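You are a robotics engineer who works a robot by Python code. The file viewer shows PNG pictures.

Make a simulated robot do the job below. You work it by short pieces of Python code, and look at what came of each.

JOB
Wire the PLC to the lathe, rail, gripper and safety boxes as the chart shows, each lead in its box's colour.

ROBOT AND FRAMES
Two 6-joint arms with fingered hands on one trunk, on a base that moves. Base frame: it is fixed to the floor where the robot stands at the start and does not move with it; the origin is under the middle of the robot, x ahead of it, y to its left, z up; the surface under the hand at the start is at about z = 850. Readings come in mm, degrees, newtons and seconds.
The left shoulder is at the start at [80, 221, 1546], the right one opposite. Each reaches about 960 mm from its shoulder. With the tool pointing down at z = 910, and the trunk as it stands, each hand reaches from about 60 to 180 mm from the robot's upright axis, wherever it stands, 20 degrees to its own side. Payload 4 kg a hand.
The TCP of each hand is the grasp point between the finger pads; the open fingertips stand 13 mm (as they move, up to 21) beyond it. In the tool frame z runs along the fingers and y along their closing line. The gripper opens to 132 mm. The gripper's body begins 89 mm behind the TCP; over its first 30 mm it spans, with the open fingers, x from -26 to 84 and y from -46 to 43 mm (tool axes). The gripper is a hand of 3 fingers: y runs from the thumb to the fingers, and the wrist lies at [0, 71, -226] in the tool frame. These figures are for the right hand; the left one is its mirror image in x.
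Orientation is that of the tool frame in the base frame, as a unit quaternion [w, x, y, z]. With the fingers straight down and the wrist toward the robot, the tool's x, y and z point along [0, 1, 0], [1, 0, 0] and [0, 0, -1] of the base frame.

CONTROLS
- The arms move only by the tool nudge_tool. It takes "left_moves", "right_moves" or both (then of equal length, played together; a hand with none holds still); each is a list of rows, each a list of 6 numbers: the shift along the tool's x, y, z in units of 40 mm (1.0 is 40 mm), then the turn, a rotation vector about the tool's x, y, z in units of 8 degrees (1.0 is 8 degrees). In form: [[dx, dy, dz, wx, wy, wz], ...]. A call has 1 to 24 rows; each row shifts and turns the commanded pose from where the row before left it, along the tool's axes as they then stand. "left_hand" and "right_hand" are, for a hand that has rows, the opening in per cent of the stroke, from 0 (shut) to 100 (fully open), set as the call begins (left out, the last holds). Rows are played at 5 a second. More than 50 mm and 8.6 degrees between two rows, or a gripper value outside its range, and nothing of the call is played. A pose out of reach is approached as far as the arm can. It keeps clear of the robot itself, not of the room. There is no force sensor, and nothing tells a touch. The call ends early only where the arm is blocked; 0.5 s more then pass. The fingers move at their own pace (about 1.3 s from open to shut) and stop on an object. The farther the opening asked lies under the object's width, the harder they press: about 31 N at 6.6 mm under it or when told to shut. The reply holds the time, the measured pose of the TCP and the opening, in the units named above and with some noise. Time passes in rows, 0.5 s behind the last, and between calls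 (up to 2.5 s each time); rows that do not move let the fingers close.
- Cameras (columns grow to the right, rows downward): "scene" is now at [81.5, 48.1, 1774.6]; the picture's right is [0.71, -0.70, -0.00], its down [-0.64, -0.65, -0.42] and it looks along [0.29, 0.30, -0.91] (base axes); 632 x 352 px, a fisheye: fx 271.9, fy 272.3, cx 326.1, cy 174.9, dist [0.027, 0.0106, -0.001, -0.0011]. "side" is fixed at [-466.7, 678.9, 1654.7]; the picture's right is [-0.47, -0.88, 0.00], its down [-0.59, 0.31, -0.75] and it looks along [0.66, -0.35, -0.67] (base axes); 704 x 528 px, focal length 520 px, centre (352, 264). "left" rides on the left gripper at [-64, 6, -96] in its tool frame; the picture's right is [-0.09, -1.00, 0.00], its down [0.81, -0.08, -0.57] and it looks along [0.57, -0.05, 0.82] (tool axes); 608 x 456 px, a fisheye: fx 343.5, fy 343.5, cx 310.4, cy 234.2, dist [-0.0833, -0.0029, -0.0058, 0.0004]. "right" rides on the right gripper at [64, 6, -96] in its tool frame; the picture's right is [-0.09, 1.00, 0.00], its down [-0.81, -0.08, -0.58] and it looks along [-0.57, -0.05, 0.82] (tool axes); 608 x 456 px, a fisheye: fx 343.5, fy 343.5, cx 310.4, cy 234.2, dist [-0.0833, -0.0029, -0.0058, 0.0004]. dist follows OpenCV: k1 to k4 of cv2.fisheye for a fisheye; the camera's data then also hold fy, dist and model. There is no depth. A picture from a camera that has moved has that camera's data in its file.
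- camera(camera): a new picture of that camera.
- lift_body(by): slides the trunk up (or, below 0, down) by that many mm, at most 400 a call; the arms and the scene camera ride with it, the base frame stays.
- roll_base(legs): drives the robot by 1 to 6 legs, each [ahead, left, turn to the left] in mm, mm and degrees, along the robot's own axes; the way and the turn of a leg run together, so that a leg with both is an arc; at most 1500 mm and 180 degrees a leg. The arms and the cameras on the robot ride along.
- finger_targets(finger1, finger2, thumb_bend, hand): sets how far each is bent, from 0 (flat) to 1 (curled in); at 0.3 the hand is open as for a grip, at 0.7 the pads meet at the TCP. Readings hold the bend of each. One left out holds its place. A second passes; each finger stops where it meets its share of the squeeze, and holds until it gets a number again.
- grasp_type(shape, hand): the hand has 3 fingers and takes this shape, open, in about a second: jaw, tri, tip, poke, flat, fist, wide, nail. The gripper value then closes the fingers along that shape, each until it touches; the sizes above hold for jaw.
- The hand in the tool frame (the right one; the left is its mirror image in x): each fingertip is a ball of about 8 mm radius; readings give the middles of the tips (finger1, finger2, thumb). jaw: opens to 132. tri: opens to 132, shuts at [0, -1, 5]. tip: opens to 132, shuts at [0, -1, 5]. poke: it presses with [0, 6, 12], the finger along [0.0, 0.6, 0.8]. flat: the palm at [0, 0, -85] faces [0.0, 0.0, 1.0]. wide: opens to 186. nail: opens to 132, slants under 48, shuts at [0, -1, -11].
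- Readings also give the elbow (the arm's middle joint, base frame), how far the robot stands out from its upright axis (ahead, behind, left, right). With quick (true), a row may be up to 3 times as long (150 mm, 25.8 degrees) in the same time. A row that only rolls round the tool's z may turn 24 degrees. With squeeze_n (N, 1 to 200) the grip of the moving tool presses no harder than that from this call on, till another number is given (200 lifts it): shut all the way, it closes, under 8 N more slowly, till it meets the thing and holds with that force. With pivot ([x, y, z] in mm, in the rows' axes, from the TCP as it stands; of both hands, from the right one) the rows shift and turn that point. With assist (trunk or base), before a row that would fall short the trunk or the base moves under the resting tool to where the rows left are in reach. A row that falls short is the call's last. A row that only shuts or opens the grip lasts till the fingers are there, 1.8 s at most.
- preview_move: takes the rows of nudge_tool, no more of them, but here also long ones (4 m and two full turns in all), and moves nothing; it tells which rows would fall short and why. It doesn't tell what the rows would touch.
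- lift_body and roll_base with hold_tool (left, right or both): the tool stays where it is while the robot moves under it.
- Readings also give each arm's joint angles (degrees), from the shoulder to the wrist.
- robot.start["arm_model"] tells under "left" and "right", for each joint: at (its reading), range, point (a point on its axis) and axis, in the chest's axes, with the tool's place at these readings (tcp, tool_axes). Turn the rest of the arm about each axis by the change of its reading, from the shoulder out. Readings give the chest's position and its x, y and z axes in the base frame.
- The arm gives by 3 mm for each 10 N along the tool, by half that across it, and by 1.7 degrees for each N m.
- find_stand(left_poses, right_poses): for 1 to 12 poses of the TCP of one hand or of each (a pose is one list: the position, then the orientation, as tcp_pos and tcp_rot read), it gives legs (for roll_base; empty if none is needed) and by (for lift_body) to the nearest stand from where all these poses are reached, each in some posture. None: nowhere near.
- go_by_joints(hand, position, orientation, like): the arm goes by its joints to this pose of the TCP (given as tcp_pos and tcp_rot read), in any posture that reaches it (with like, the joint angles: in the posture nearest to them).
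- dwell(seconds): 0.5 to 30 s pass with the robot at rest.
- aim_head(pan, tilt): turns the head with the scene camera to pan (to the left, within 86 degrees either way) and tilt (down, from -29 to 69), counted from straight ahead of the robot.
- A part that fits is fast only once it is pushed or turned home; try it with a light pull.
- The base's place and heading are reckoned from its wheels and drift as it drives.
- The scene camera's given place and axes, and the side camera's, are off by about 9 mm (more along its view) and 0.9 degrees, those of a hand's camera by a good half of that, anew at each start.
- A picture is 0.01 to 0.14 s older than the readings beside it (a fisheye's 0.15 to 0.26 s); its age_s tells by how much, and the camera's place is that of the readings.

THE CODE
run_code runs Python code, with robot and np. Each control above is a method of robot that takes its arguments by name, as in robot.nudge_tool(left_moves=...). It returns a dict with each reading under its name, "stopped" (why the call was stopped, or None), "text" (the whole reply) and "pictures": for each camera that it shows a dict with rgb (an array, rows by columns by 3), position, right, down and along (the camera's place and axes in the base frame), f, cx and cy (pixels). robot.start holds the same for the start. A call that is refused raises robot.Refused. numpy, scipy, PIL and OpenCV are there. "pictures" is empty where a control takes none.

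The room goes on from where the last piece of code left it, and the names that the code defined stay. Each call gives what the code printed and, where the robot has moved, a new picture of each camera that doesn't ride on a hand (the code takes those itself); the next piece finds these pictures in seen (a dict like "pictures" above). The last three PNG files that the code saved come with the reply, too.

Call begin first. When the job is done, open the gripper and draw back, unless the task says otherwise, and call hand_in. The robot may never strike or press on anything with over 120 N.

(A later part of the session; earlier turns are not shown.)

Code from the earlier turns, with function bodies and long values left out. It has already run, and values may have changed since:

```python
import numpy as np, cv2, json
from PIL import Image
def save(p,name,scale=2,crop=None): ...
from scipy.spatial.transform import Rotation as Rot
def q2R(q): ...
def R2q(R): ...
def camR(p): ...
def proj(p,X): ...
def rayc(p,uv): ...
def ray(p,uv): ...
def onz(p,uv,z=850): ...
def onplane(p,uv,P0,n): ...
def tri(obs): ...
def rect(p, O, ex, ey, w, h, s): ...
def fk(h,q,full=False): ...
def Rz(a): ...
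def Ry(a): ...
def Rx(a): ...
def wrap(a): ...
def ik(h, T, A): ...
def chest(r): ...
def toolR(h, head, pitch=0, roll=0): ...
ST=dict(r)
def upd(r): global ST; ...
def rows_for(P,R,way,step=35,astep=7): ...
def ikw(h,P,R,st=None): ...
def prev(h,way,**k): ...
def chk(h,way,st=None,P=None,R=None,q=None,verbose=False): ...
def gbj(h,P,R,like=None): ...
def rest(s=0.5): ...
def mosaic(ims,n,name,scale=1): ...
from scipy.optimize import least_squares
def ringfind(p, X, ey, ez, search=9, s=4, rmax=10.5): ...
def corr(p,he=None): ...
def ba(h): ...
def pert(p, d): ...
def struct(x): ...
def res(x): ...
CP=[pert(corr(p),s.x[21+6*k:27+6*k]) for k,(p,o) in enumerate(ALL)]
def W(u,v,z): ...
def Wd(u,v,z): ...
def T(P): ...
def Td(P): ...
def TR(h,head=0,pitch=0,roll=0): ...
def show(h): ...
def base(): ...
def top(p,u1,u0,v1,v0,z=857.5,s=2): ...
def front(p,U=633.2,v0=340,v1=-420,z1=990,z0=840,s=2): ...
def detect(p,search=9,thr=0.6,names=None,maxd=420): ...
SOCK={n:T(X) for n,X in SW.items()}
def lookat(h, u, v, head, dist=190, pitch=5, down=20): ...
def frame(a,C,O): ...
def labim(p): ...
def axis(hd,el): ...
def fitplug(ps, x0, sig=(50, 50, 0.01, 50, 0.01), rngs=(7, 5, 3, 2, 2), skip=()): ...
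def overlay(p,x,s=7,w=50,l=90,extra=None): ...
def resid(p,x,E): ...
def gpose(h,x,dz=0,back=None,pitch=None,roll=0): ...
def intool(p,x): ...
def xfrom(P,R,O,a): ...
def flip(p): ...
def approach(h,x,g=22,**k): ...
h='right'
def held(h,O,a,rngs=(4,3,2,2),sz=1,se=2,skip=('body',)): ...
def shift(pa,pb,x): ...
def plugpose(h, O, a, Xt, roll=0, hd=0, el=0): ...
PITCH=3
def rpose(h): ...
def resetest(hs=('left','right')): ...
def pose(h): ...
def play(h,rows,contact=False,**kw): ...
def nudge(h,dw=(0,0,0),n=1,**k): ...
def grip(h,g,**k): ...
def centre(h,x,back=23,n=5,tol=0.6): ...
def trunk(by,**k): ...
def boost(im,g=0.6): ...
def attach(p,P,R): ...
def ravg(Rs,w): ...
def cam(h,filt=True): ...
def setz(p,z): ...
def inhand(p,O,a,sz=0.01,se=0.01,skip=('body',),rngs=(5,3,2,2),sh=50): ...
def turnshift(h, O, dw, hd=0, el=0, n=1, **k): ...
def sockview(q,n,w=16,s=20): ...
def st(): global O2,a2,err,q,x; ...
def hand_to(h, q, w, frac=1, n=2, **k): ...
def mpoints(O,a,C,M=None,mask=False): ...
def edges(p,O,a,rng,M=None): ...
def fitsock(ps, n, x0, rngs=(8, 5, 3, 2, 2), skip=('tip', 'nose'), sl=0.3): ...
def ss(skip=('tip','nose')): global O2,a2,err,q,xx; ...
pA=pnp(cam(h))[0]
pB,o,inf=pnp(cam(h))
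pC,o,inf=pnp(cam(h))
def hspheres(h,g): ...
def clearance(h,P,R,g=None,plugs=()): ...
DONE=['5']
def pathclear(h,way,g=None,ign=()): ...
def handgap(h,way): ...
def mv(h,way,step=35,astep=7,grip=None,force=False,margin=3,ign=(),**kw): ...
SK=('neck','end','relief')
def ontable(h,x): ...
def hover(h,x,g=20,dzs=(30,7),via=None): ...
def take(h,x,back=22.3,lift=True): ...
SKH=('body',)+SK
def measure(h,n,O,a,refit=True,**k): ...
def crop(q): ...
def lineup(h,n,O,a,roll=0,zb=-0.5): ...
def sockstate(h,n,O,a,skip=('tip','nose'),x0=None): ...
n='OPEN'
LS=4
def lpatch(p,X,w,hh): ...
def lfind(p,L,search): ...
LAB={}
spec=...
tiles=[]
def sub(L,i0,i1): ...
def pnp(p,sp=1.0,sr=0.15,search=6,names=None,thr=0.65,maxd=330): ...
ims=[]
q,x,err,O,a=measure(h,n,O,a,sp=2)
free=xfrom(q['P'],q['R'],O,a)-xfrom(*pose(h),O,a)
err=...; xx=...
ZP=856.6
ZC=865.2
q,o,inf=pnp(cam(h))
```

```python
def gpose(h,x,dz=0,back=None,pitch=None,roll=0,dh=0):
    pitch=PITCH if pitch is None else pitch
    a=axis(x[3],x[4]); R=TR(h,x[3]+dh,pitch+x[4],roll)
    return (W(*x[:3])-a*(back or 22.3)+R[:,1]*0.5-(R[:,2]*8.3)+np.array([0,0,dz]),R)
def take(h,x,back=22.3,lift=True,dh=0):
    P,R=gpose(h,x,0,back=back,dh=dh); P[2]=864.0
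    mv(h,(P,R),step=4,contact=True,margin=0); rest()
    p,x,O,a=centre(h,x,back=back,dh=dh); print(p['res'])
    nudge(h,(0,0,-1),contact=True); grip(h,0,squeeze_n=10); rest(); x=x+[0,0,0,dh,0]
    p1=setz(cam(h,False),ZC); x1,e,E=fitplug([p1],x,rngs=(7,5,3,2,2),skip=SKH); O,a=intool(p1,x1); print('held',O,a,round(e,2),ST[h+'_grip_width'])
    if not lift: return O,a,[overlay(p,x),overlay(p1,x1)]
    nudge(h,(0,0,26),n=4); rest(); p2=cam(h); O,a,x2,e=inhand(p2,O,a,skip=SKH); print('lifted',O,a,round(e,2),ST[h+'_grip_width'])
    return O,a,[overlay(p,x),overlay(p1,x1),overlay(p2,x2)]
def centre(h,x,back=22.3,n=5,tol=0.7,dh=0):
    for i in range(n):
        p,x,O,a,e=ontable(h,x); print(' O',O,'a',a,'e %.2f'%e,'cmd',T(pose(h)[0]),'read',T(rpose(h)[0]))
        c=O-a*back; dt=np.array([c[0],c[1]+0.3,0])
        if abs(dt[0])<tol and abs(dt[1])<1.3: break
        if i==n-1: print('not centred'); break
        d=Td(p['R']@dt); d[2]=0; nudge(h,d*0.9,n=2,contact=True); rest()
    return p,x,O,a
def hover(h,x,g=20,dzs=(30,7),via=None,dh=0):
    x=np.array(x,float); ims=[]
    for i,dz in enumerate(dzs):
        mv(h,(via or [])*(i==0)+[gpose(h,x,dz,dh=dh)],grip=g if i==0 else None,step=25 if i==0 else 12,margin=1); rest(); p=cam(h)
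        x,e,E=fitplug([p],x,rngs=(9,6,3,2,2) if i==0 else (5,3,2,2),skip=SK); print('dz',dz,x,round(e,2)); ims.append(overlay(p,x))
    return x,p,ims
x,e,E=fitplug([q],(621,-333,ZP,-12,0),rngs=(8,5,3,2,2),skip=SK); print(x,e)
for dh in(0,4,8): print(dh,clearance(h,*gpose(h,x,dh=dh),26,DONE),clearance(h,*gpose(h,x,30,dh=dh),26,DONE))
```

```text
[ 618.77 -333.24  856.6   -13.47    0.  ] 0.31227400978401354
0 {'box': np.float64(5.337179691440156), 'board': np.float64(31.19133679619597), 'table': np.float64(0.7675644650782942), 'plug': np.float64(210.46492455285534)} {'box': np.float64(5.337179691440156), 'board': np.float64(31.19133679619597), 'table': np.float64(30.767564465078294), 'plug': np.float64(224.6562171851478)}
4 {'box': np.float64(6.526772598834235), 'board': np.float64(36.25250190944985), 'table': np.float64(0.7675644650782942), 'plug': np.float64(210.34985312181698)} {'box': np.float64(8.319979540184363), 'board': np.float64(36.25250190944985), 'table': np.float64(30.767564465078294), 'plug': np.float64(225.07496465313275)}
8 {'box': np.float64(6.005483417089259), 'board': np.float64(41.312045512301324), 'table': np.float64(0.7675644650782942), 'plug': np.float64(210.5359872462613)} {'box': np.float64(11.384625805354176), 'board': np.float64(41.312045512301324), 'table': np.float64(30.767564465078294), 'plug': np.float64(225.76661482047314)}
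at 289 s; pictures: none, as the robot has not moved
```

```python
grip(h,20)
x,p,ims=hover(h,x,dh=3); O,a,im2=take(h,x,dh=3); mosaic(ims+im2,5,'a.png')
nudge(h,(-25,0,10),n=3)
q,x,err,O,a,ims=lineup(h,n,O,a,zb=0.3)
def start_in(h,n,O,a,err,zb=0.3,steps=3,maxlag=2.2):
    ims=[]
    turnshift(h,O,[-14-err[0],-err[1],zb-err[2]],n=2,contact=True); rest(); q,x,err,O,a=measure(h,n,O,a,sp=2); ims.append(crop(q))
    free=xfrom(q['P'],q['R'],O,a)-xfrom(*pose(h),O,a); last=err[0]
    for i in range(steps):
        nudge(h,(2,0,0),n=2,contact=True); rest(); q,x,err,O2,a2=measure(h,n,O,a,sp=2); ims.append(crop(q))
        d=xfrom(q['P'],q['R'],O,a)-xfrom(*pose(h),O,a)-free; print('    lag',d,'progress %.2f'%(err[0]-last)); last=err[0]
        if -d[0]>maxlag or abs(O2[0]-O[0])>1: break
    return q,x,err,O,a,ims,free
q,x,err,O,a,ims,free=start_in(h,n,O,a,err)
mosaic(ims,4,'b.png',2)
```

```text
dz 30 [ 619.1  -332.69  856.6   -13.35    0.  ] 0.32
dz 7 [ 618.47 -332.82  856.6   -13.15    0.  ] 0.7
 O [-22.3   -1.84   9.75] a [-1.   -0.06  0.05] e 0.88 cmd [ 596.42 -327.18  864.  ] read [ 597.04 -327.29  864.9 ]
{'body': 1.15, 'end': -0.17, 'front': 0.07, 'joint': -0.34, 'neck': -0.35, 'nose': 0.09, 'relief': -0.35, 'ring': 1.15, 'tip': 0.29}
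held [-22.86  -1.11   9.84] [-1.   -0.08  0.05] 0.36 12.9
lifted [-22.53  -1.05   9.82] [-1.   -0.08  0.05] 0.37 12.6
OPEN err [-41.39   0.43   0.13   0.23  -0.03] O [-22.48  -0.97   9.82] a [-0.08  0.05] e 0.29 ['8', '9', 'OPEN', 'SHUT', 't9', 'tOPEN', 'tSHUT', 'tGRIPPERa', 'tGRIPPERb'] (array([ 1.04, -0.12, -0.13]), 0.06, array([0.21, 0.11, 0.18])) w 12.6
OPEN err [-26.57   0.64   0.55   0.13  -0.04] O [-22.47  -0.99   9.82] a [-0.08  0.05] e 0.40 ['9', 'OPEN', 't9', 'tOPEN', 'tSHUT', 'tGRIPPERa', 'tGRIPPERb'] (array([0.21, 0.01, 0.85]), 0.08, array([0.22, 0.13, 0.17])) w 12.6
OPEN err [-16.62  -1.     0.97  -0.69  -0.08] O [-22.74  -1.58   9.83] a [-0.09  0.05] e 0.34 ['9', 'tOPEN', 'tSHUT', 'tGRIPPERa', 'tGRIPPERb'] (array([ 0.72, -0.72,  0.83]), 0.05, array([0.2 , 0.14, 0.16])) w 12.6
OPEN err [-17.9   -0.67  -0.07  -0.21  -0.09] O [-22.34  -1.35   9.81] a [-0.09  0.05] e 0.35 ['9', 'tOPEN', 'tSHUT', 'tGRIPPERa', 'tGRIPPERb'] (array([ 0.28, -0.21,  0.56]), 0.04, array([0.2 , 0.14, 0.16])) w 12.0
OPEN err [-16.87   0.42  -0.1   -0.35  -0.06] O [-22.34  -1.38   9.81] a [-0.09  0.05] e 0.37 ['9', 'tOPEN', 'tSHUT', 'tGRIPPERa', 'tGRIPPERb'] (array([-0.02, -0.13,  0.08]), 0.05, array([0.2 , 0.13, 0.16])) w 12.0
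OPEN err [-13.62   0.51   0.23  -0.14  -0.  ] O [-22.42  -1.41   9.81] a [-0.09  0.05] e 0.40 ['9', 'OPEN', 'tOPEN', 'tGRIPPERa', 'tGRIPPERb'] (array([ 0.16,  0.16, -0.04]), 0.23, array([0.25, 0.18, 0.2 ])) w 12.0
OPEN err [-11.58   0.17   0.62  -1.4   -0.07] O [-22.46  -1.77   9.82] a [-0.11  0.05] e 0.51 ['9', 'OPEN', 'tOPEN', 'tGRIPPERa', 'tGRIPPERb'] (array([ 0.53, -0.18,  0.51]), 0.05, array([0.18, 0.14, 0.16])) w 12.1
    lag [-0.02  0.02  0.39 -0.06 -0.07] progress 2.05
OPEN err [-10.78   0.15   0.77  -1.15  -0.12] O [-22.16  -1.86   9.8 ] a [-0.1   0.05] e 0.40 ['9', 'OPEN', 'tOPEN', 'tGRIPPERa', 'tGRIPPERb'] (array([-0.06,  0.25,  0.74]), 0.14, array([0.21, 0.16, 0.18])) w 12.1
    lag [-0.93  0.11  0.54 -0.15 -0.12] progress 0.80
OPEN err [-9.55  0.03  0.04 -0.33 -0.1 ] O [-22.02  -1.66   9.79] a [-0.09  0.05] e 0.56 ['9', 'tOPEN', 'tGRIPPERa', 'tGRIPPERb'] (array([-0.39,  0.3 , -0.01]), 0.04, array([0.21, 0.16, 0.17])) w 12.1
    lag [-1.55 -0.2  -0.19 -0.03 -0.1 ] progress 1.23
at 311 s; pictures: scene, side, a.png, b.png
```

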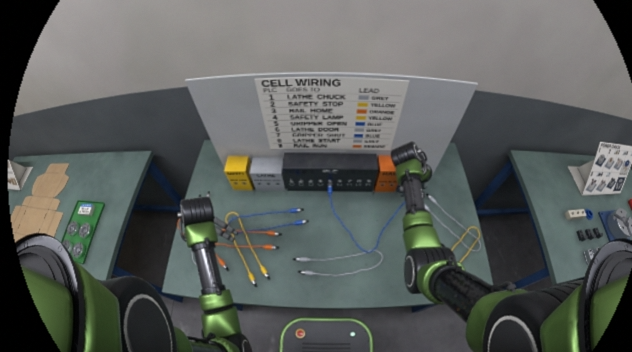

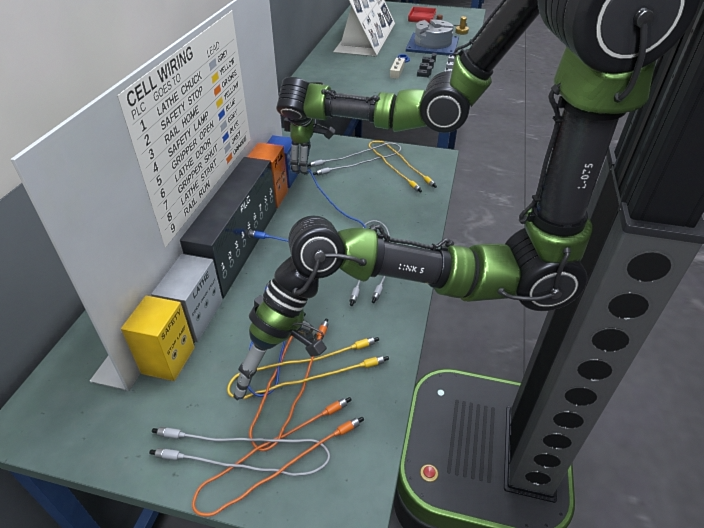

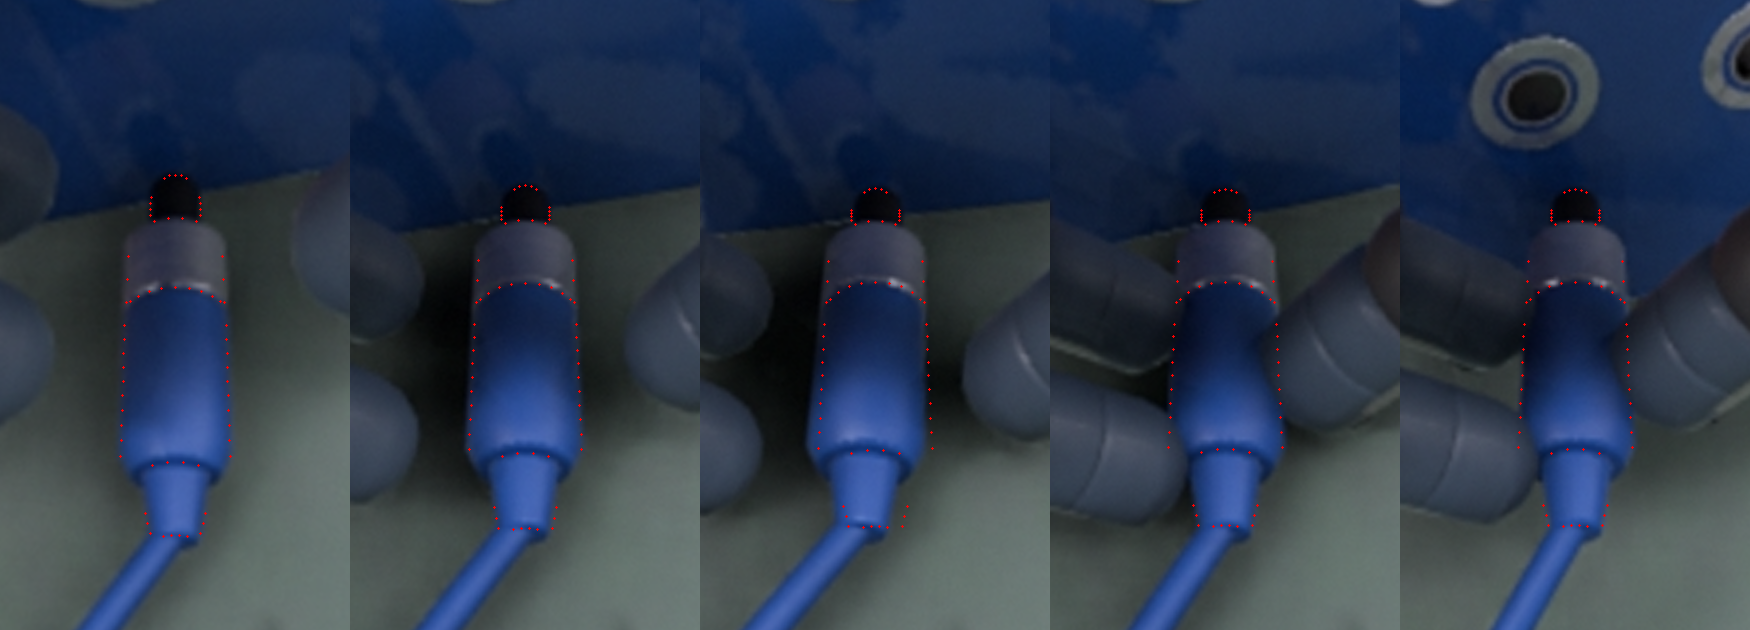

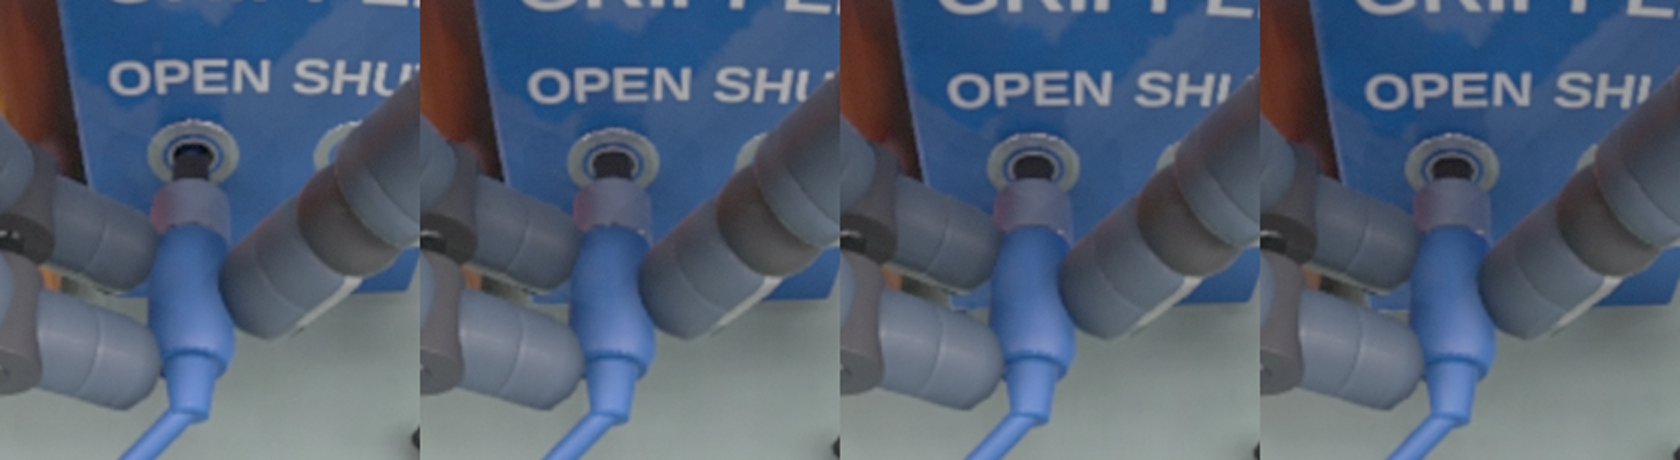

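```python
def more_in(h,n,O,a,free,goal=-7.8,maxlag=3.0,steps=4,d0=1.5):
    ims=[]
    for i in range(steps):
        nudge(h,(d0,0,0),n=2,contact=True); rest(); q,x,err,O2,a2=measure(h,n,O,a,sp=2); ims.append(crop(q))
        d=xfrom(q['P'],q['R'],O,a)-xfrom(*pose(h),O,a)-free; print('    lag',d)
        if -d[0]>maxlag or abs(O2[0]-O[0])>1.3 or err[0]>goal: break
    return q,x,err,d,ims
q,x,err,d,ims=more_in(h,n,O,a,free)
mosaic(ims,4,'b.png',2)
```

```text
OPEN err [-7.63 -0.05  0.3  -0.1  -0.07] O [-22.13  -1.39   9.8 ] a [-0.08  0.05] e 0.54 ['9', 'tOPEN', 'tGRIPPERa', 'tGRIPPERb'] (array([-0.27, -0.09,  0.31]), 0.05, array([0.2 , 0.16, 0.17])) w 12.1
    lag [-1.22 -0.56  0.07 -0.03 -0.07]
at 313 s; pictures: scene, side, b.png
```

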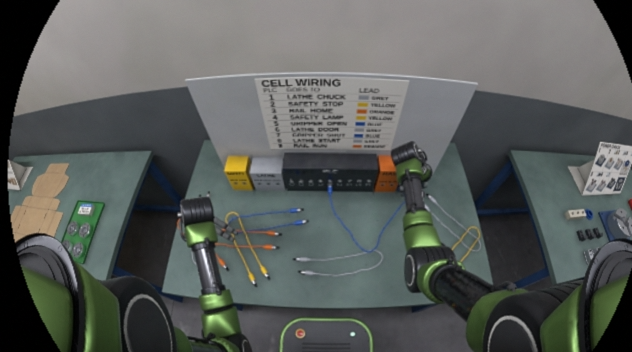

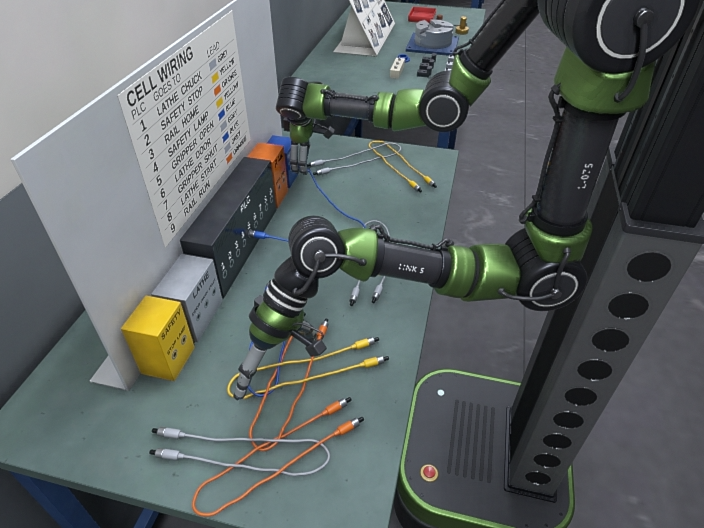

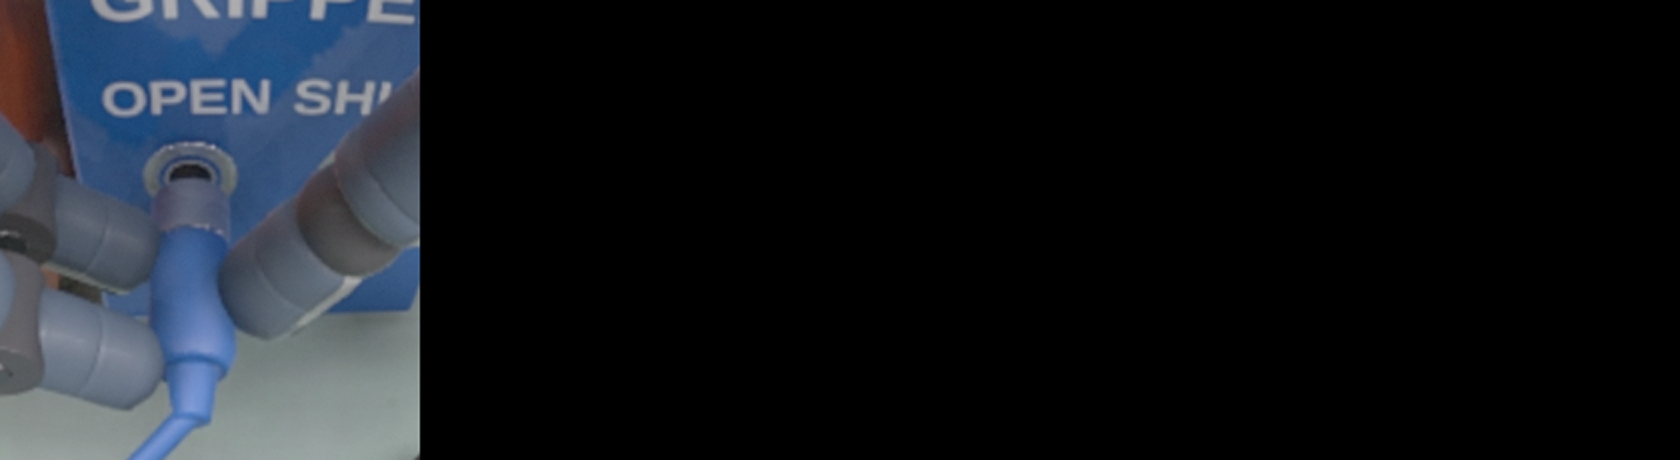

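```python
q,x,err,d,ims=more_in(h,n,O,a,free,goal=-0.8,steps=7)
mosaic(ims,4,'b.png',2)
```

```text
OPEN err [-7.37 -0.01  0.3  -0.13 -0.1 ] O [-22.01  -1.55   9.79] a [-0.09  0.05] e 0.48 ['9', 'tOPEN', 'tGRIPPERa', 'tGRIPPERb'] (array([-0.89,  0.02,  0.29]), 0.05, array([0.21, 0.16, 0.17])) w 12.1
    lag [-2.35 -0.34  0.07 -0.02 -0.1 ]
OPEN err [-6.85 -0.04  0.26  0.14 -0.21] O [-21.49  -1.51   9.77] a [-0.08  0.05] e 0.60 ['9', 'tOPEN', 'tGRIPPERa', 'tGRIPPERb'] (array([-1.31,  0.26,  0.16]), 0.04, array([0.2 , 0.16, 0.17])) w 12.1
    lag [-2.81 -0.37  0.03 -0.02 -0.21]
OPEN err [-4.27 -0.52  0.77 -7.34 -0.16] O [-21.52  -1.51   9.77] a [-0.21  0.05] e 0.52 ['9', 'tOPEN', 'tGRIPPERa'] (array([-0.41, -0.25,  0.8 ]), 0.04, array([0.25, 0.26, 0.25])) w 12.3
    lag [-1.76 -0.85  0.54 -0.02 -0.16]
OPEN err [ 3.42 -2.62  1.89 -7.33 -0.05] O [-26.04  -4.21  10.  ] a [-0.21  0.05] e 1.15 ['9', 'tOPEN', 'tGRIPPERa'] (array([-0.02,  0.01,  1.16]), 0.04, array([0.24, 0.26, 0.25])) w 11.1
    lag [-0.31 -0.63  1.66 -0.08 -0.05]
at 318 s; pictures: scene, side, b.png
```

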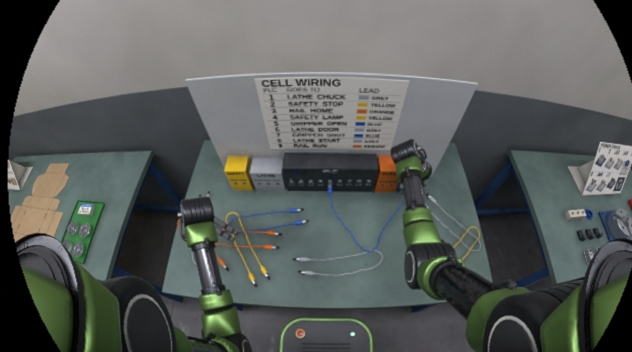

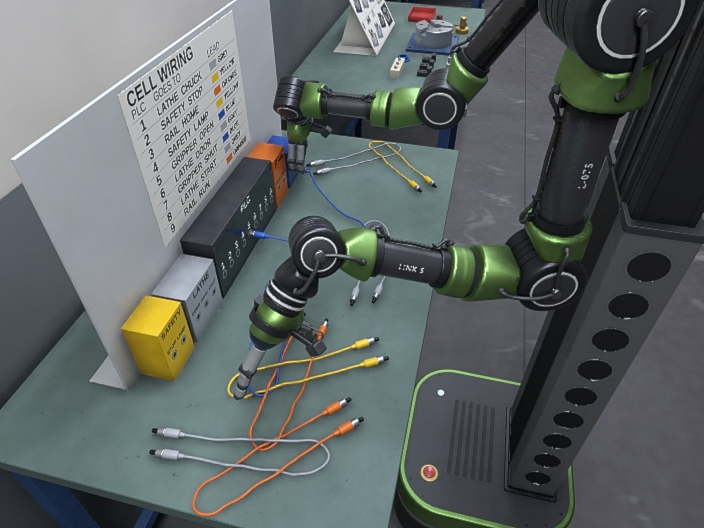

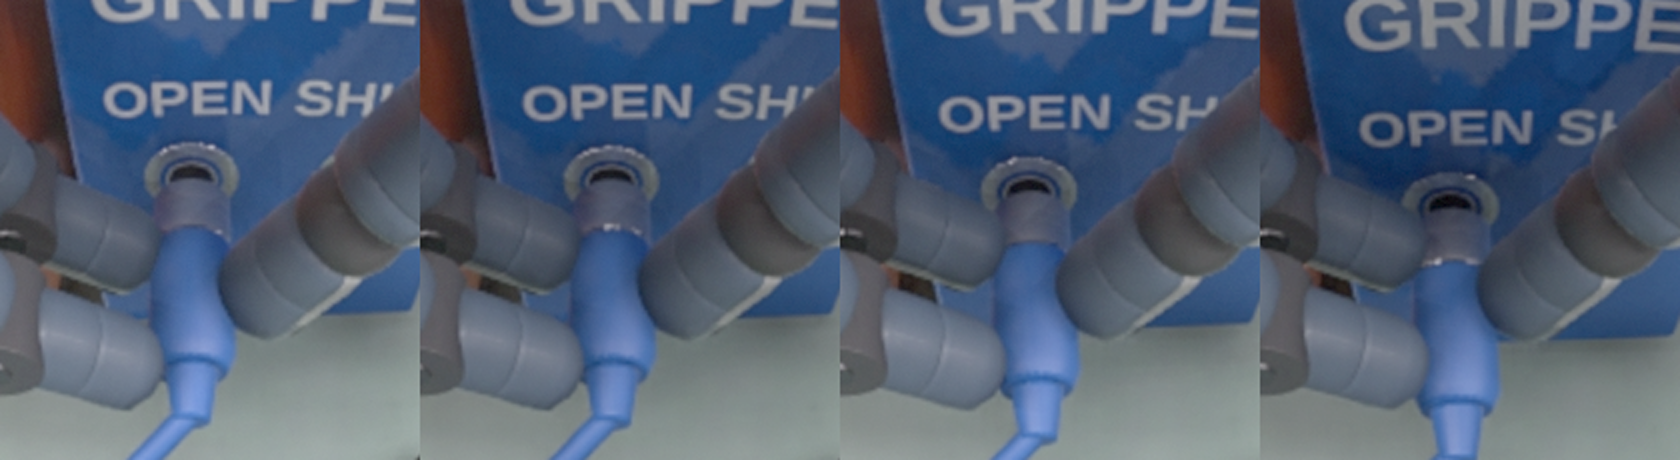

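```python
def idealgrip(h,pitch=5,back=23.0,zc=5.0):
    s=1 if h=='left' else -1; t=np.radians(pitch); a=np.array([s*np.cos(t),0,np.sin(t)])
    return np.array([0,-0.4,zc])+a*back,a
def regrip(h,n,roll=0,g=16,x0=None,sq=25):
    grip(h,g); rest(); nm=[m for m in SOCK if m not in DONE and m!=n]
    q,o,inf=pnp(cam(h),names=nm,sp=2); x0=np.r_[SOCK[n]-[7.5,0,0],0,1] if x0 is None else x0
    xx,e,E=fitsock([q],n,x0,rngs=(7,5,3,2,2),skip=('tip','nose','end','relief')); print('free plug',xx-np.r_[SOCK[n],0,0],round(e,2)); ims=[boost(overlay(q,xx,s=6))]
    Oi,ai=idealgrip(h); el=np.clip(xx[4],-1,5); hd=np.clip(xx[3],-3,3)
    for i in range(3):
        w=plugpose(h,Oi,ai,xx[:3],roll,hd=hd,el=el); d=Td(w[0]-q['P'])
        if i and abs(d).max()<0.6: break
        hand_to(h,q,w,n=2,contact=True); rest(); q,o,inf=pnp(cam(h),names=nm,sp=2)
    xx,e,E=fitsock([q],n,xx,rngs=(5,3,2,2),skip=('tip','nose','end','relief')); print('before closing',xx-np.r_[SOCK[n],0,0],round(e,2),intool(q,xx)); ims.append(boost(overlay(q,xx,s=6)))
    free=Td(q['P']-pose(h)[0])
    grip(h,0,squeeze_n=sq); rest(); q,o,inf=pnp(cam(h),names=nm,sp=2)
    xx,e,E=fitsock([q],n,xx,rngs=(6,4,3,2,2),skip=('tip','nose','end','relief')); O,a=intool(q,xx); print('closed',xx-np.r_[SOCK[n],0,0],round(e,2),O,a,ST[h+'_grip_width'],'free',free,'now',Td(q['P']-pose(h)[0])); ims.append(boost(overlay(q,xx,s=6)))
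    return q,xx,O,a,free,ims
q,xx,O,a,free,ims=regrip(h,n); mosaic(ims,3,'a.png',1.3)
```

```text
free plug [-5.68 -0.16 -0.09  1.11  3.59] 0.23
before closing [-6.12 -0.03 -0.21  1.17  3.15] 0.27 (array([-22.93,  -0.05,   7.74]), array([-1. ,  0. ,  0.1]))
closed [-5.89  0.22 -0.   -1.48  0.29] 0.4 [-23.66   0.12   7.74] [-0.99 -0.04  0.14] 10.9 free [ 0.27 -0.49  1.1 ] now [-0.21 -0.44  1.21]
at 323 s; pictures: scene, side, a.png
```

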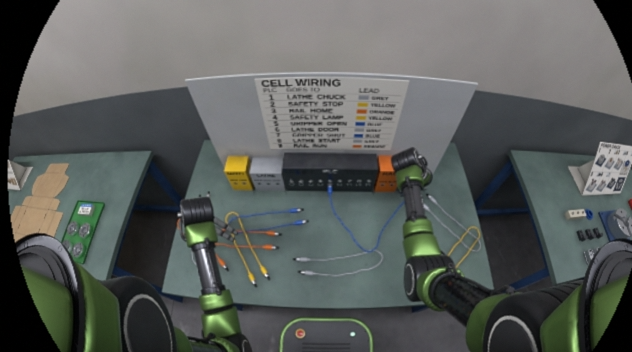

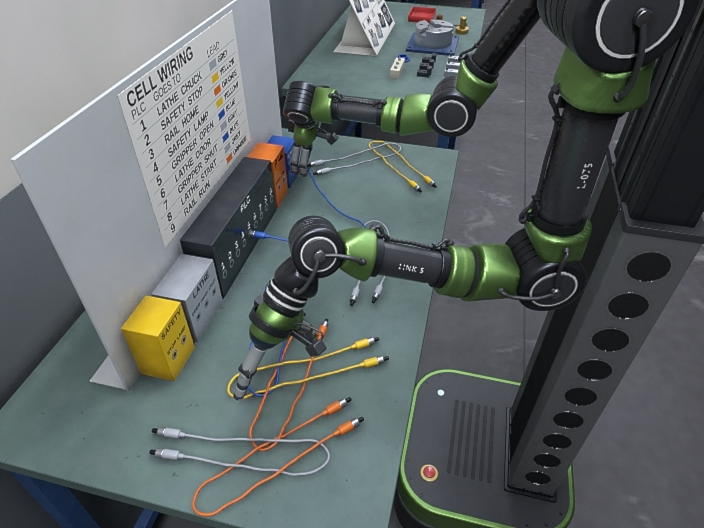

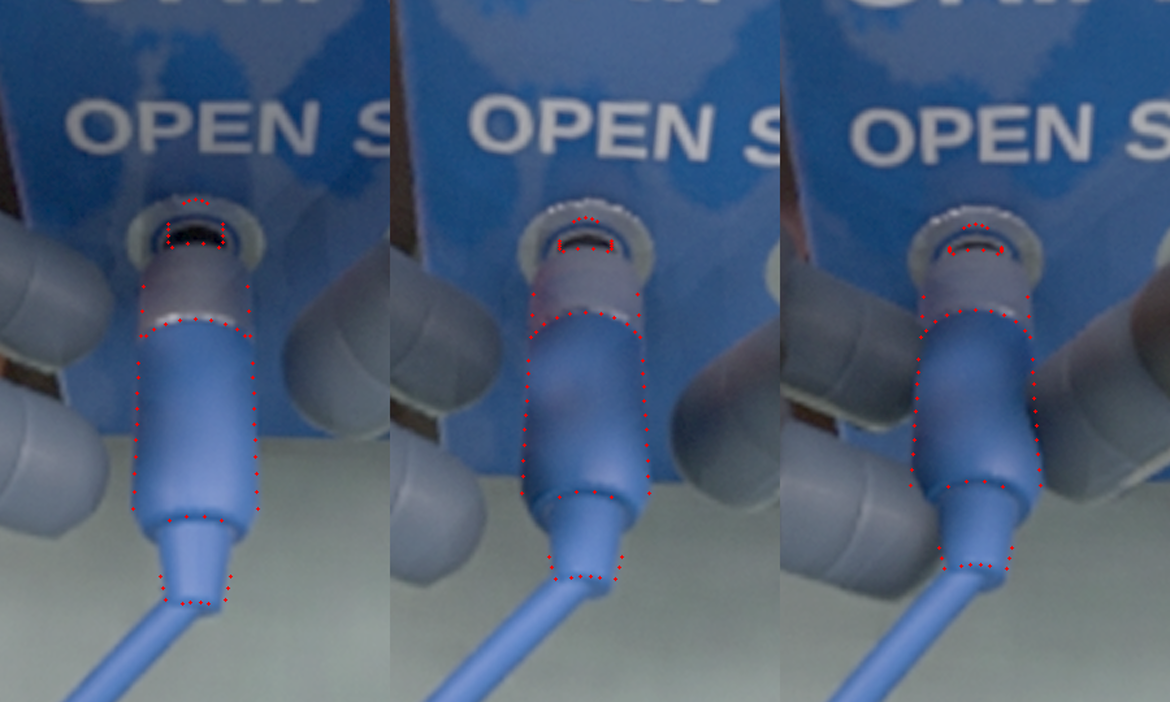

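```python
SKS=('tip','nose','end','relief','front','body')
def state2(h,n,O,a,free):
    rest(); q,o,inf=pnp(cam(h),names=[m for m in SOCK if m not in DONE and m!=n],sp=3)
    x0=xfrom(q['P'],q['R'],O,a); x,e,E=fitplug([q],x0,sig=(50,50,0.01,50,0.01),rngs=(7,5,3,2,2),skip=SKS); O2,a2=intool(q,x)
    lag=Td(q['P']-pose(h)[0])-free; err=x-np.r_[SOCK[n],0,0]
    print('  plug',err,'e %.2f'%e,'slip %.2f'%(abs(O2[0])-abs(O[0])),'lag',lag,'w',ST[h+'_grip_width'],len(o)); return q,err,lag,abs(O2[0])-abs(O[0])
def pushhome(h,n,O,a,xx,free,maxlag=5.2):
    err=xx-np.r_[SOCK[n],0,0]; ims=[]
    if abs(err[3])>1.5 or abs(err[4])>1.5:
        Om=O+a*(-err[0]); turnshift(h,Om,[0,0,0],-err[3]*0.7,-err[4]*0.7,n=2,contact=True)
    nudge(h,(3,0,0),n=3,contact=True)
    for i in range(7):
        nudge(h,(2,0,0),n=2,contact=True); q,err,lag,slip=state2(h,n,O,a,free); ims.append(crop(q))
        if (-lag[0]>maxlag) or (err[0]>-1.3 and -lag[0]>3.8) or slip<-2.5: break
    return q,err,lag,ims
def pulltest(h,n,O,a,free,lag):
    nudge(h,(lag[0]-1.4,0.7*lag[1],0.7*lag[2]),n=3,contact=True); q,err,lag2,slip=state2(h,n,O,a,free)
    nudge(h,(lag2[0]+1.5,0,0),n=2,contact=True); return q,err
def release(h,n,g=16,up=(-6,0,22)):
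    grip(h,g); rest(); nm=[m for m in SOCK if m not in DONE and m!=n]
    nudge(h,(-3,0,0),contact=True); P,R=pose(h); nudge(h,Td(-R[:,2]*18)+[-6,0,0],n=4); rest(); q,o,inf=pnp(cam(h),names=nm,sp=2)
    xx,e,E=fitsock([q],n,np.r_[SOCK[n]-[0.7,0,0],0,0],rngs=(5,3,2,2),skip=('tip','nose','end','relief','front')); print('seated',n,xx-np.r_[SOCK[n],0,0],round(e,2))
    return q,xx
q,err,lag,ims=pushhome(h,n,O,a,xx,free); mosaic(ims,4,'b.png',2)
if err[0]>-1.5:
    q,err=pulltest(h,n,O,a,free,lag); q,xx=release(h,n); DONE.append(n); save(boost(overlay(q,xx,s=10)),'a.png',1)
```

```text
plug [-5.34  0.09 -0.48 -1.83 -0.08] e 0.15 slip -0.44 lag [-4.47  0.31 -0.21] w 10.9 4
  plug [-4.56 -0.21 -0.87 -2.89 -0.07] e 0.31 slip -0.41 lag [-5.72  0.29 -0.61] w 10.9 4
at 326 s; pictures: scene, side, b.png
```

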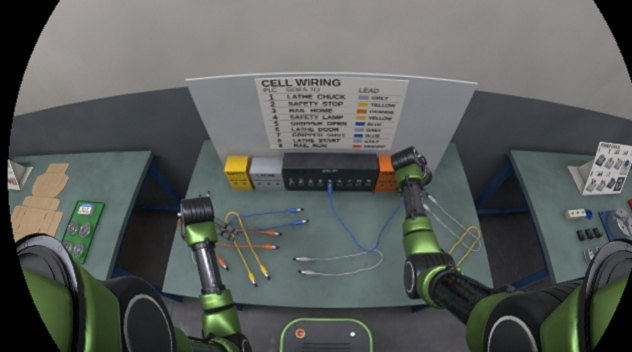

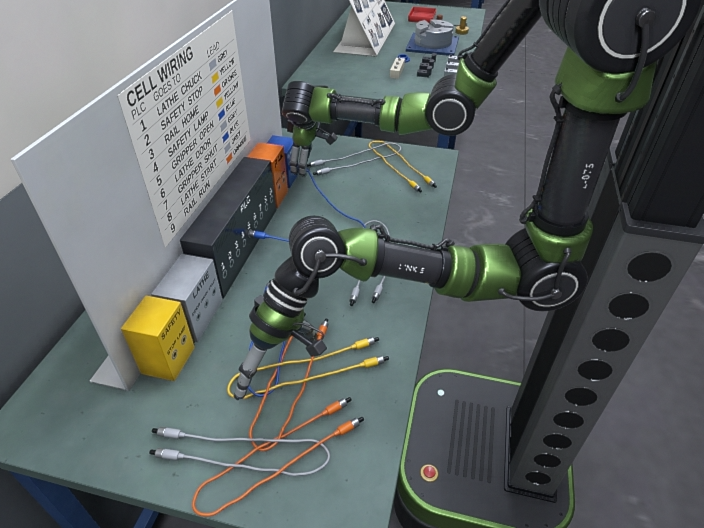

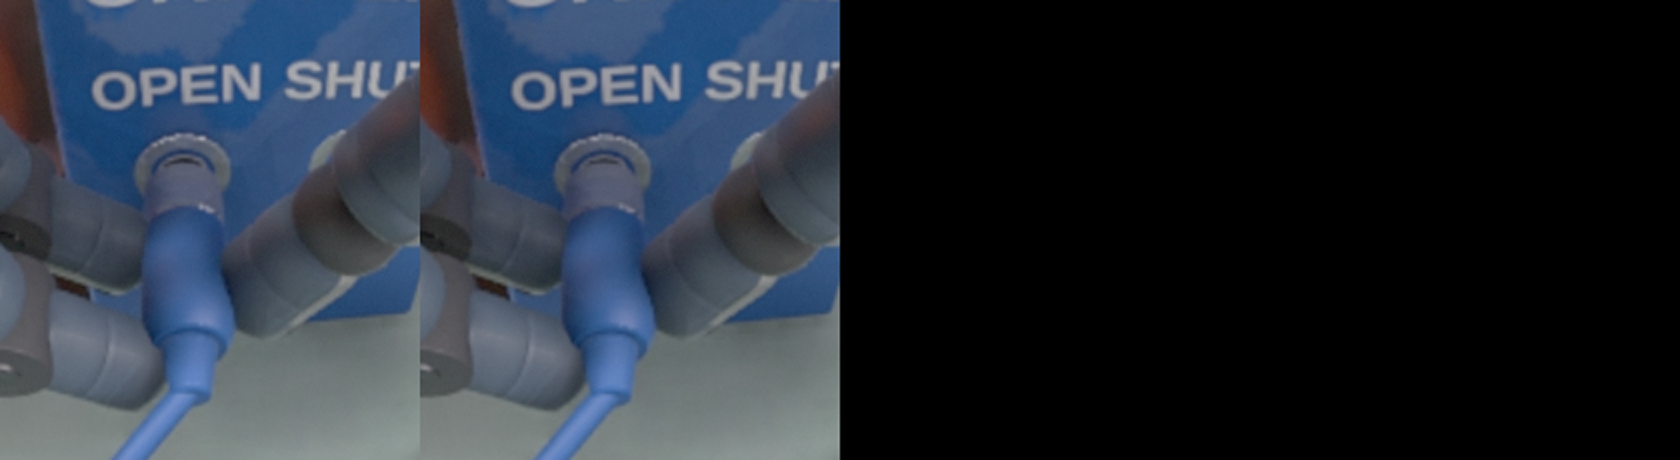

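```python
ims=[]
turnshift(h,O+a*(-1),[0,0,0],hd=2,n=3,contact=True); q,err,lag,slip=state2(h,n,O,a,free); ims.append(crop(q))
if err[0]<-1.5:
    nudge(h,(1.5,0,0),n=2,contact=True); q,err,lag,slip=state2(h,n,O,a,free); ims.append(crop(q))
mosaic(ims,4,'b.png',2)
```

```text
plug [-2.36 -0.17 -0.6   0.68  0.14] e 0.18 slip -0.40 lag [-3.56 -0.03 -0.42] w 11.4 4
  plug [-2.07  0.1  -0.97  1.76  0.13] e 0.31 slip -0.29 lag [-4.87  0.16 -0.79] w 11.4 4
at 329 s; pictures: scene, side, b.png
```

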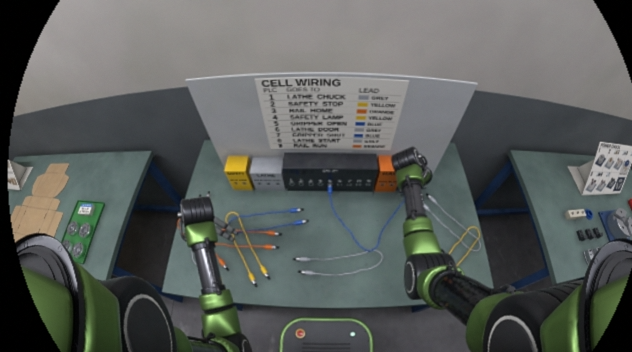

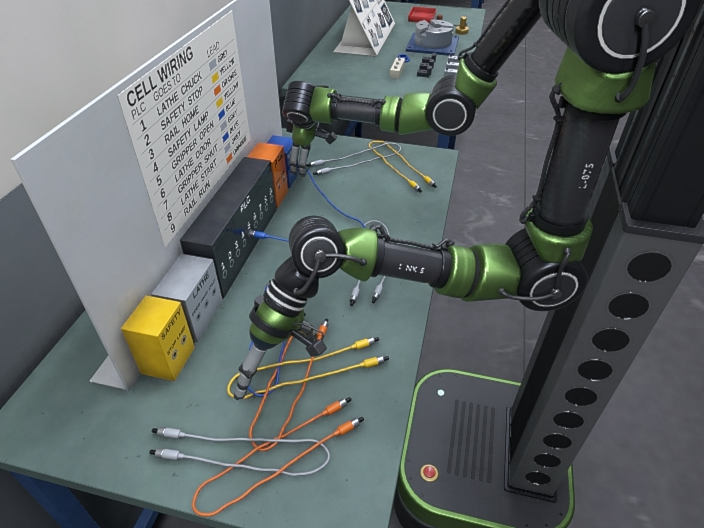

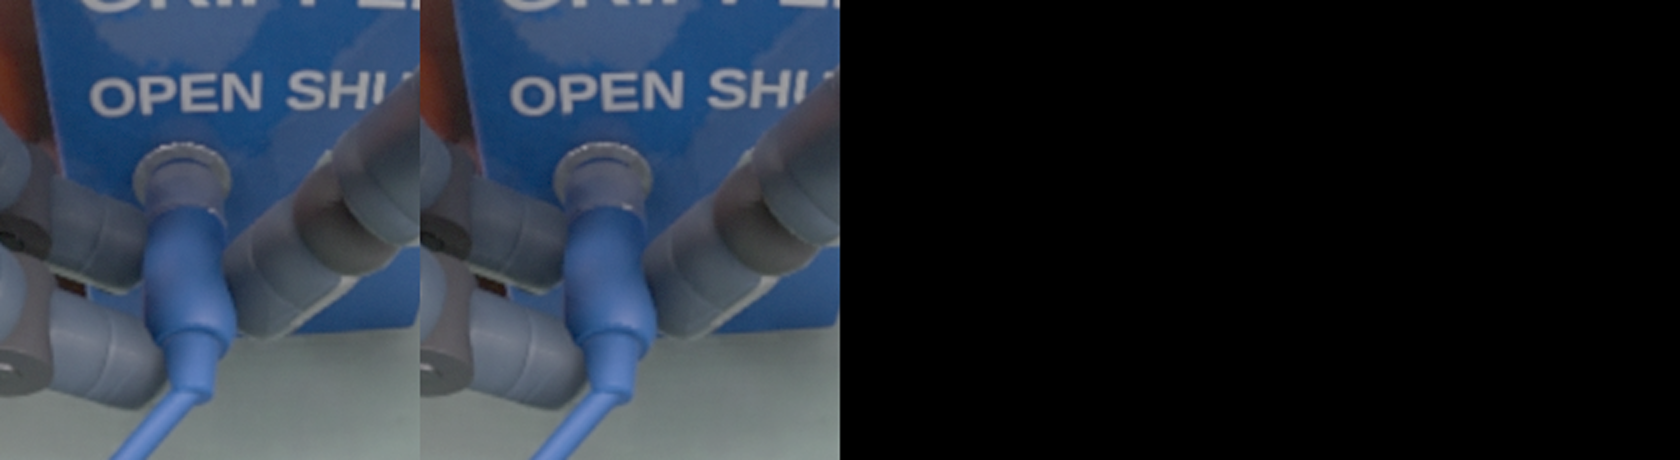

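```python
def wiggle(h,Op,amp=1.5,push=0.0):
    P,R=pose(h); way=[]; seq=[(amp,0),(0,amp),(-amp,0),(0,-amp),(amp*.6,0),(-amp*.6,0),(0,0)]
    for i,(hd,el) in enumerate(seq):
        Rd=Rot.from_rotvec(np.radians(Wd(0,-el,hd))).as_matrix(); R1=Rd@R; w=(P+R@Op+Wd(push*min(1,(i+1)/3),0,0)-R1@Op,R1); way+=[w,w]
    return play(h,rows_for(P,R,way),contact=True)
ims=[]
for i in range(2):
    wiggle(h,O+a*5,push=max(0,5.3+lag[0])); q,err,lag,slip=state2(h,n,O,a,free); ims.append(crop(q))
mosaic(ims,4,'b.png',2)
```

```text
plug [-0.23 -0.36 -0.4   0.31 -0.06] e 0.15 slip -0.07 lag [-3.69  0.35 -0.14] w 11.1 4
  plug [ 0.14 -0.17 -0.29  0.41  0.23] e 0.13 slip -0.03 lag [-5.    0.6  -0.16] w 11.6 4
at 336 s; pictures: scene, side, b.png
```

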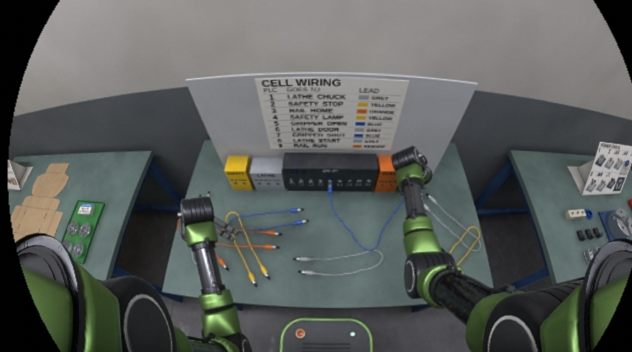

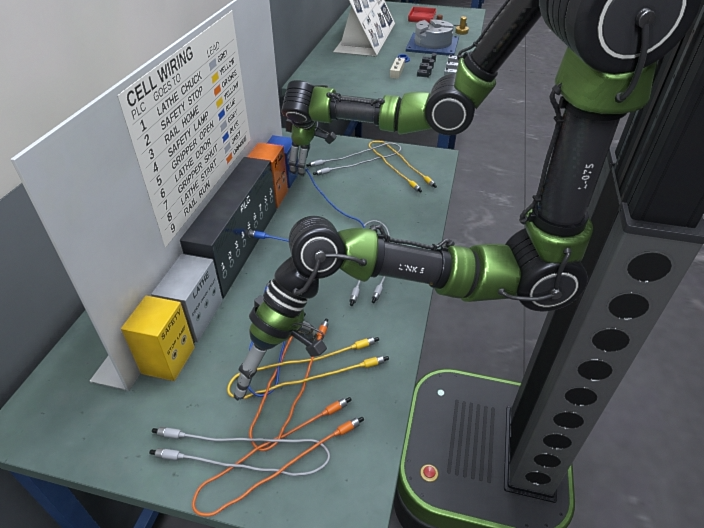

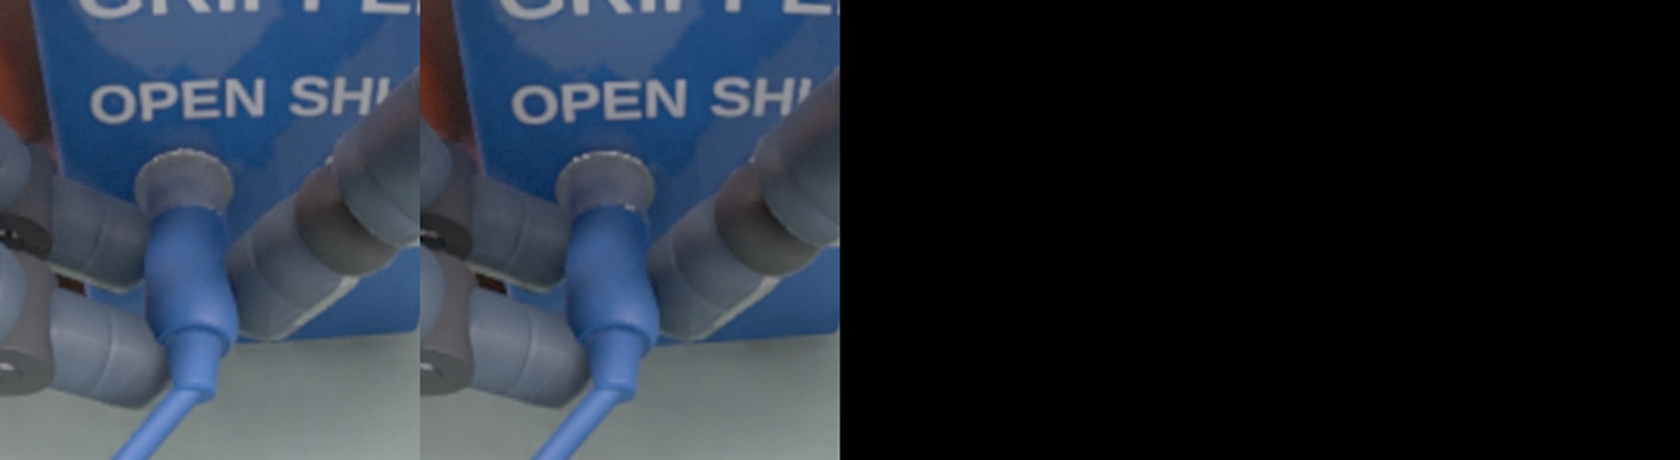

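```python
q,err=pulltest(h,n,O,a,free,lag); q,xx=release(h,n); DONE.append(n); ps=[q]
mv(h,(W(575,-345,945),TR(h,10,5)),grip=50); rest(); ps.append(pnp(cam(h))[0])
mv(h,(W(560,-385,945),TR(h,45,5))); rest(); ps.append(pnp(cam(h))[0])
SKD=('tip','nose','end','relief','front')
xy,e,E=fitsock(ps,n,np.r_[SOCK[n]-[0.5,0,0],0,0],skip=SKD); print('OPEN',xy-np.r_[SOCK[n],0,0],e)
x5,e,E=fitsock([pA,pB,pC],'5',np.r_[SOCK['5']-[0.5,0,0],0,0],skip=SKD); print('5',x5-np.r_[SOCK['5'],0,0],e)
mosaic([boost(overlay(k,xy,s=9,w=40,l=80)) for k in ps],3,'a.png',1)
def survey(hs=('left','right'),name='map.png',s=1.3,extra=()):
    # top view: the best hand-camera picture for every bench point
    u1,u0,v1,v0=650,190,560,-650; J,I=np.mgrid[0:int((u1-u0)*s),0:int((v1-v0)*s)]
    X=W(u1,v1,854)+I[...,None]/s*Wd(0,-1,0)+J[...,None]/s*Wd(-1,0,0); best=np.zeros(I.shape); out=np.zeros(I.shape+(3,),np.uint8)
    for p in extra:
        uv=proj(p,X).astype(np.float32); D=X-p['position']; d=np.linalg.norm(D,axis=2); sc=p['f']*np.sqrt(np.abs(D[...,2])/d)/d
        hh,ww=p['rgb'].shape[:2]; ok=(uv[...,0]>3)&(uv[...,0]<ww-3)&(uv[...,1]>3)&(uv[...,1]<hh-3)
        if 'h' in p:
            ok&=np.hypot(uv[...,0]-310,uv[...,1]-234)<315
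            m=np.ones((hh,ww),np.uint8); S=hspheres(p['h'],p.get('g',132)); S=S[S[:,2]>-92]; C=p['P']+S[:,:3]@p['R'].T
            for c_,u_,r_ in zip(C,proj(p,C),S[:,3]): cv2.circle(m,(int(u_[0]),int(u_[1])),int(343*(r_+5)/np.linalg.norm(c_-p['position'])),0,-1)
            ok&=cv2.remap(m,uv[...,0],uv[...,1],cv2.INTER_NEAREST)>0
        else: sc=sc*0.3
        im=cv2.remap(np.asarray(p['rgb']).astype(np.uint8),uv[...,0],uv[...,1],cv2.INTER_CUBIC); k=ok&(sc>best); out[k]=im[k]; best[k]=sc[k]
    for v in range(-600,600,100): cv2.putText(out,str(v),(int((v1-v)*s)-12,out.shape[0]-4),0,0.45,(255,255,255),1); cv2.line(out,(int((v1-v)*s),out.shape[0]-30),(int((v1-v)*s),out.shape[0]-18),(255,255,255))
    for u in range(200,700,100):
        cv2.putText(out,str(u),(2,int((u1-u)*s)+4),0,0.45,(255,255,255),1)
        for v in range(-600,600,100): cv2.drawMarker(out,(int((v1-v)*s),int((u1-u)*s)),(255,255,255),cv2.MARKER_CROSS,5)
    Image.fromarray(out).save(name)
def sweep(h,spots,head=None,z=1040,pitch=5):
    ps=[]; s=1 if h=='left' else -1
    for u,v in spots:
        mv(h,(W(u,v,z),TR(h,-s*35 if head is None else head,pitch)),grip=100); rest(); p=cam(h); p['g']=132; ps.append(p)
    return ps
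mv(h,(W(480,-385,1000),TR(h,35,5)))
ps=sweep('right',[(480,-450),(470,-200),(450,-60)])+sweep('left',[(470,400),(470,220)])
mv('right',(W(470,-300,1040),TR('right',35,5))); mv('left',(W(470,330,1040),TR('left',-35,5)))
survey(extra=ps+[cam('scene')])
```

```text
plug [-0.03 -0.39  0.1   0.12  0.24] e 0.18 slip 0.44 lag [0.74 0.33 0.34] w 11.5 4
seated OPEN [-1.22  0.06  0.2   0.46 -1.59] 0.22
OPEN [-0.44  0.15 -0.09  0.61 -0.57] 0.245641882517349
5 [-0.53 -0.23 -0.03  0.59 -0.04] 0.3329455587133372
at 361 s; pictures: scene, side, a.png, map.png
```

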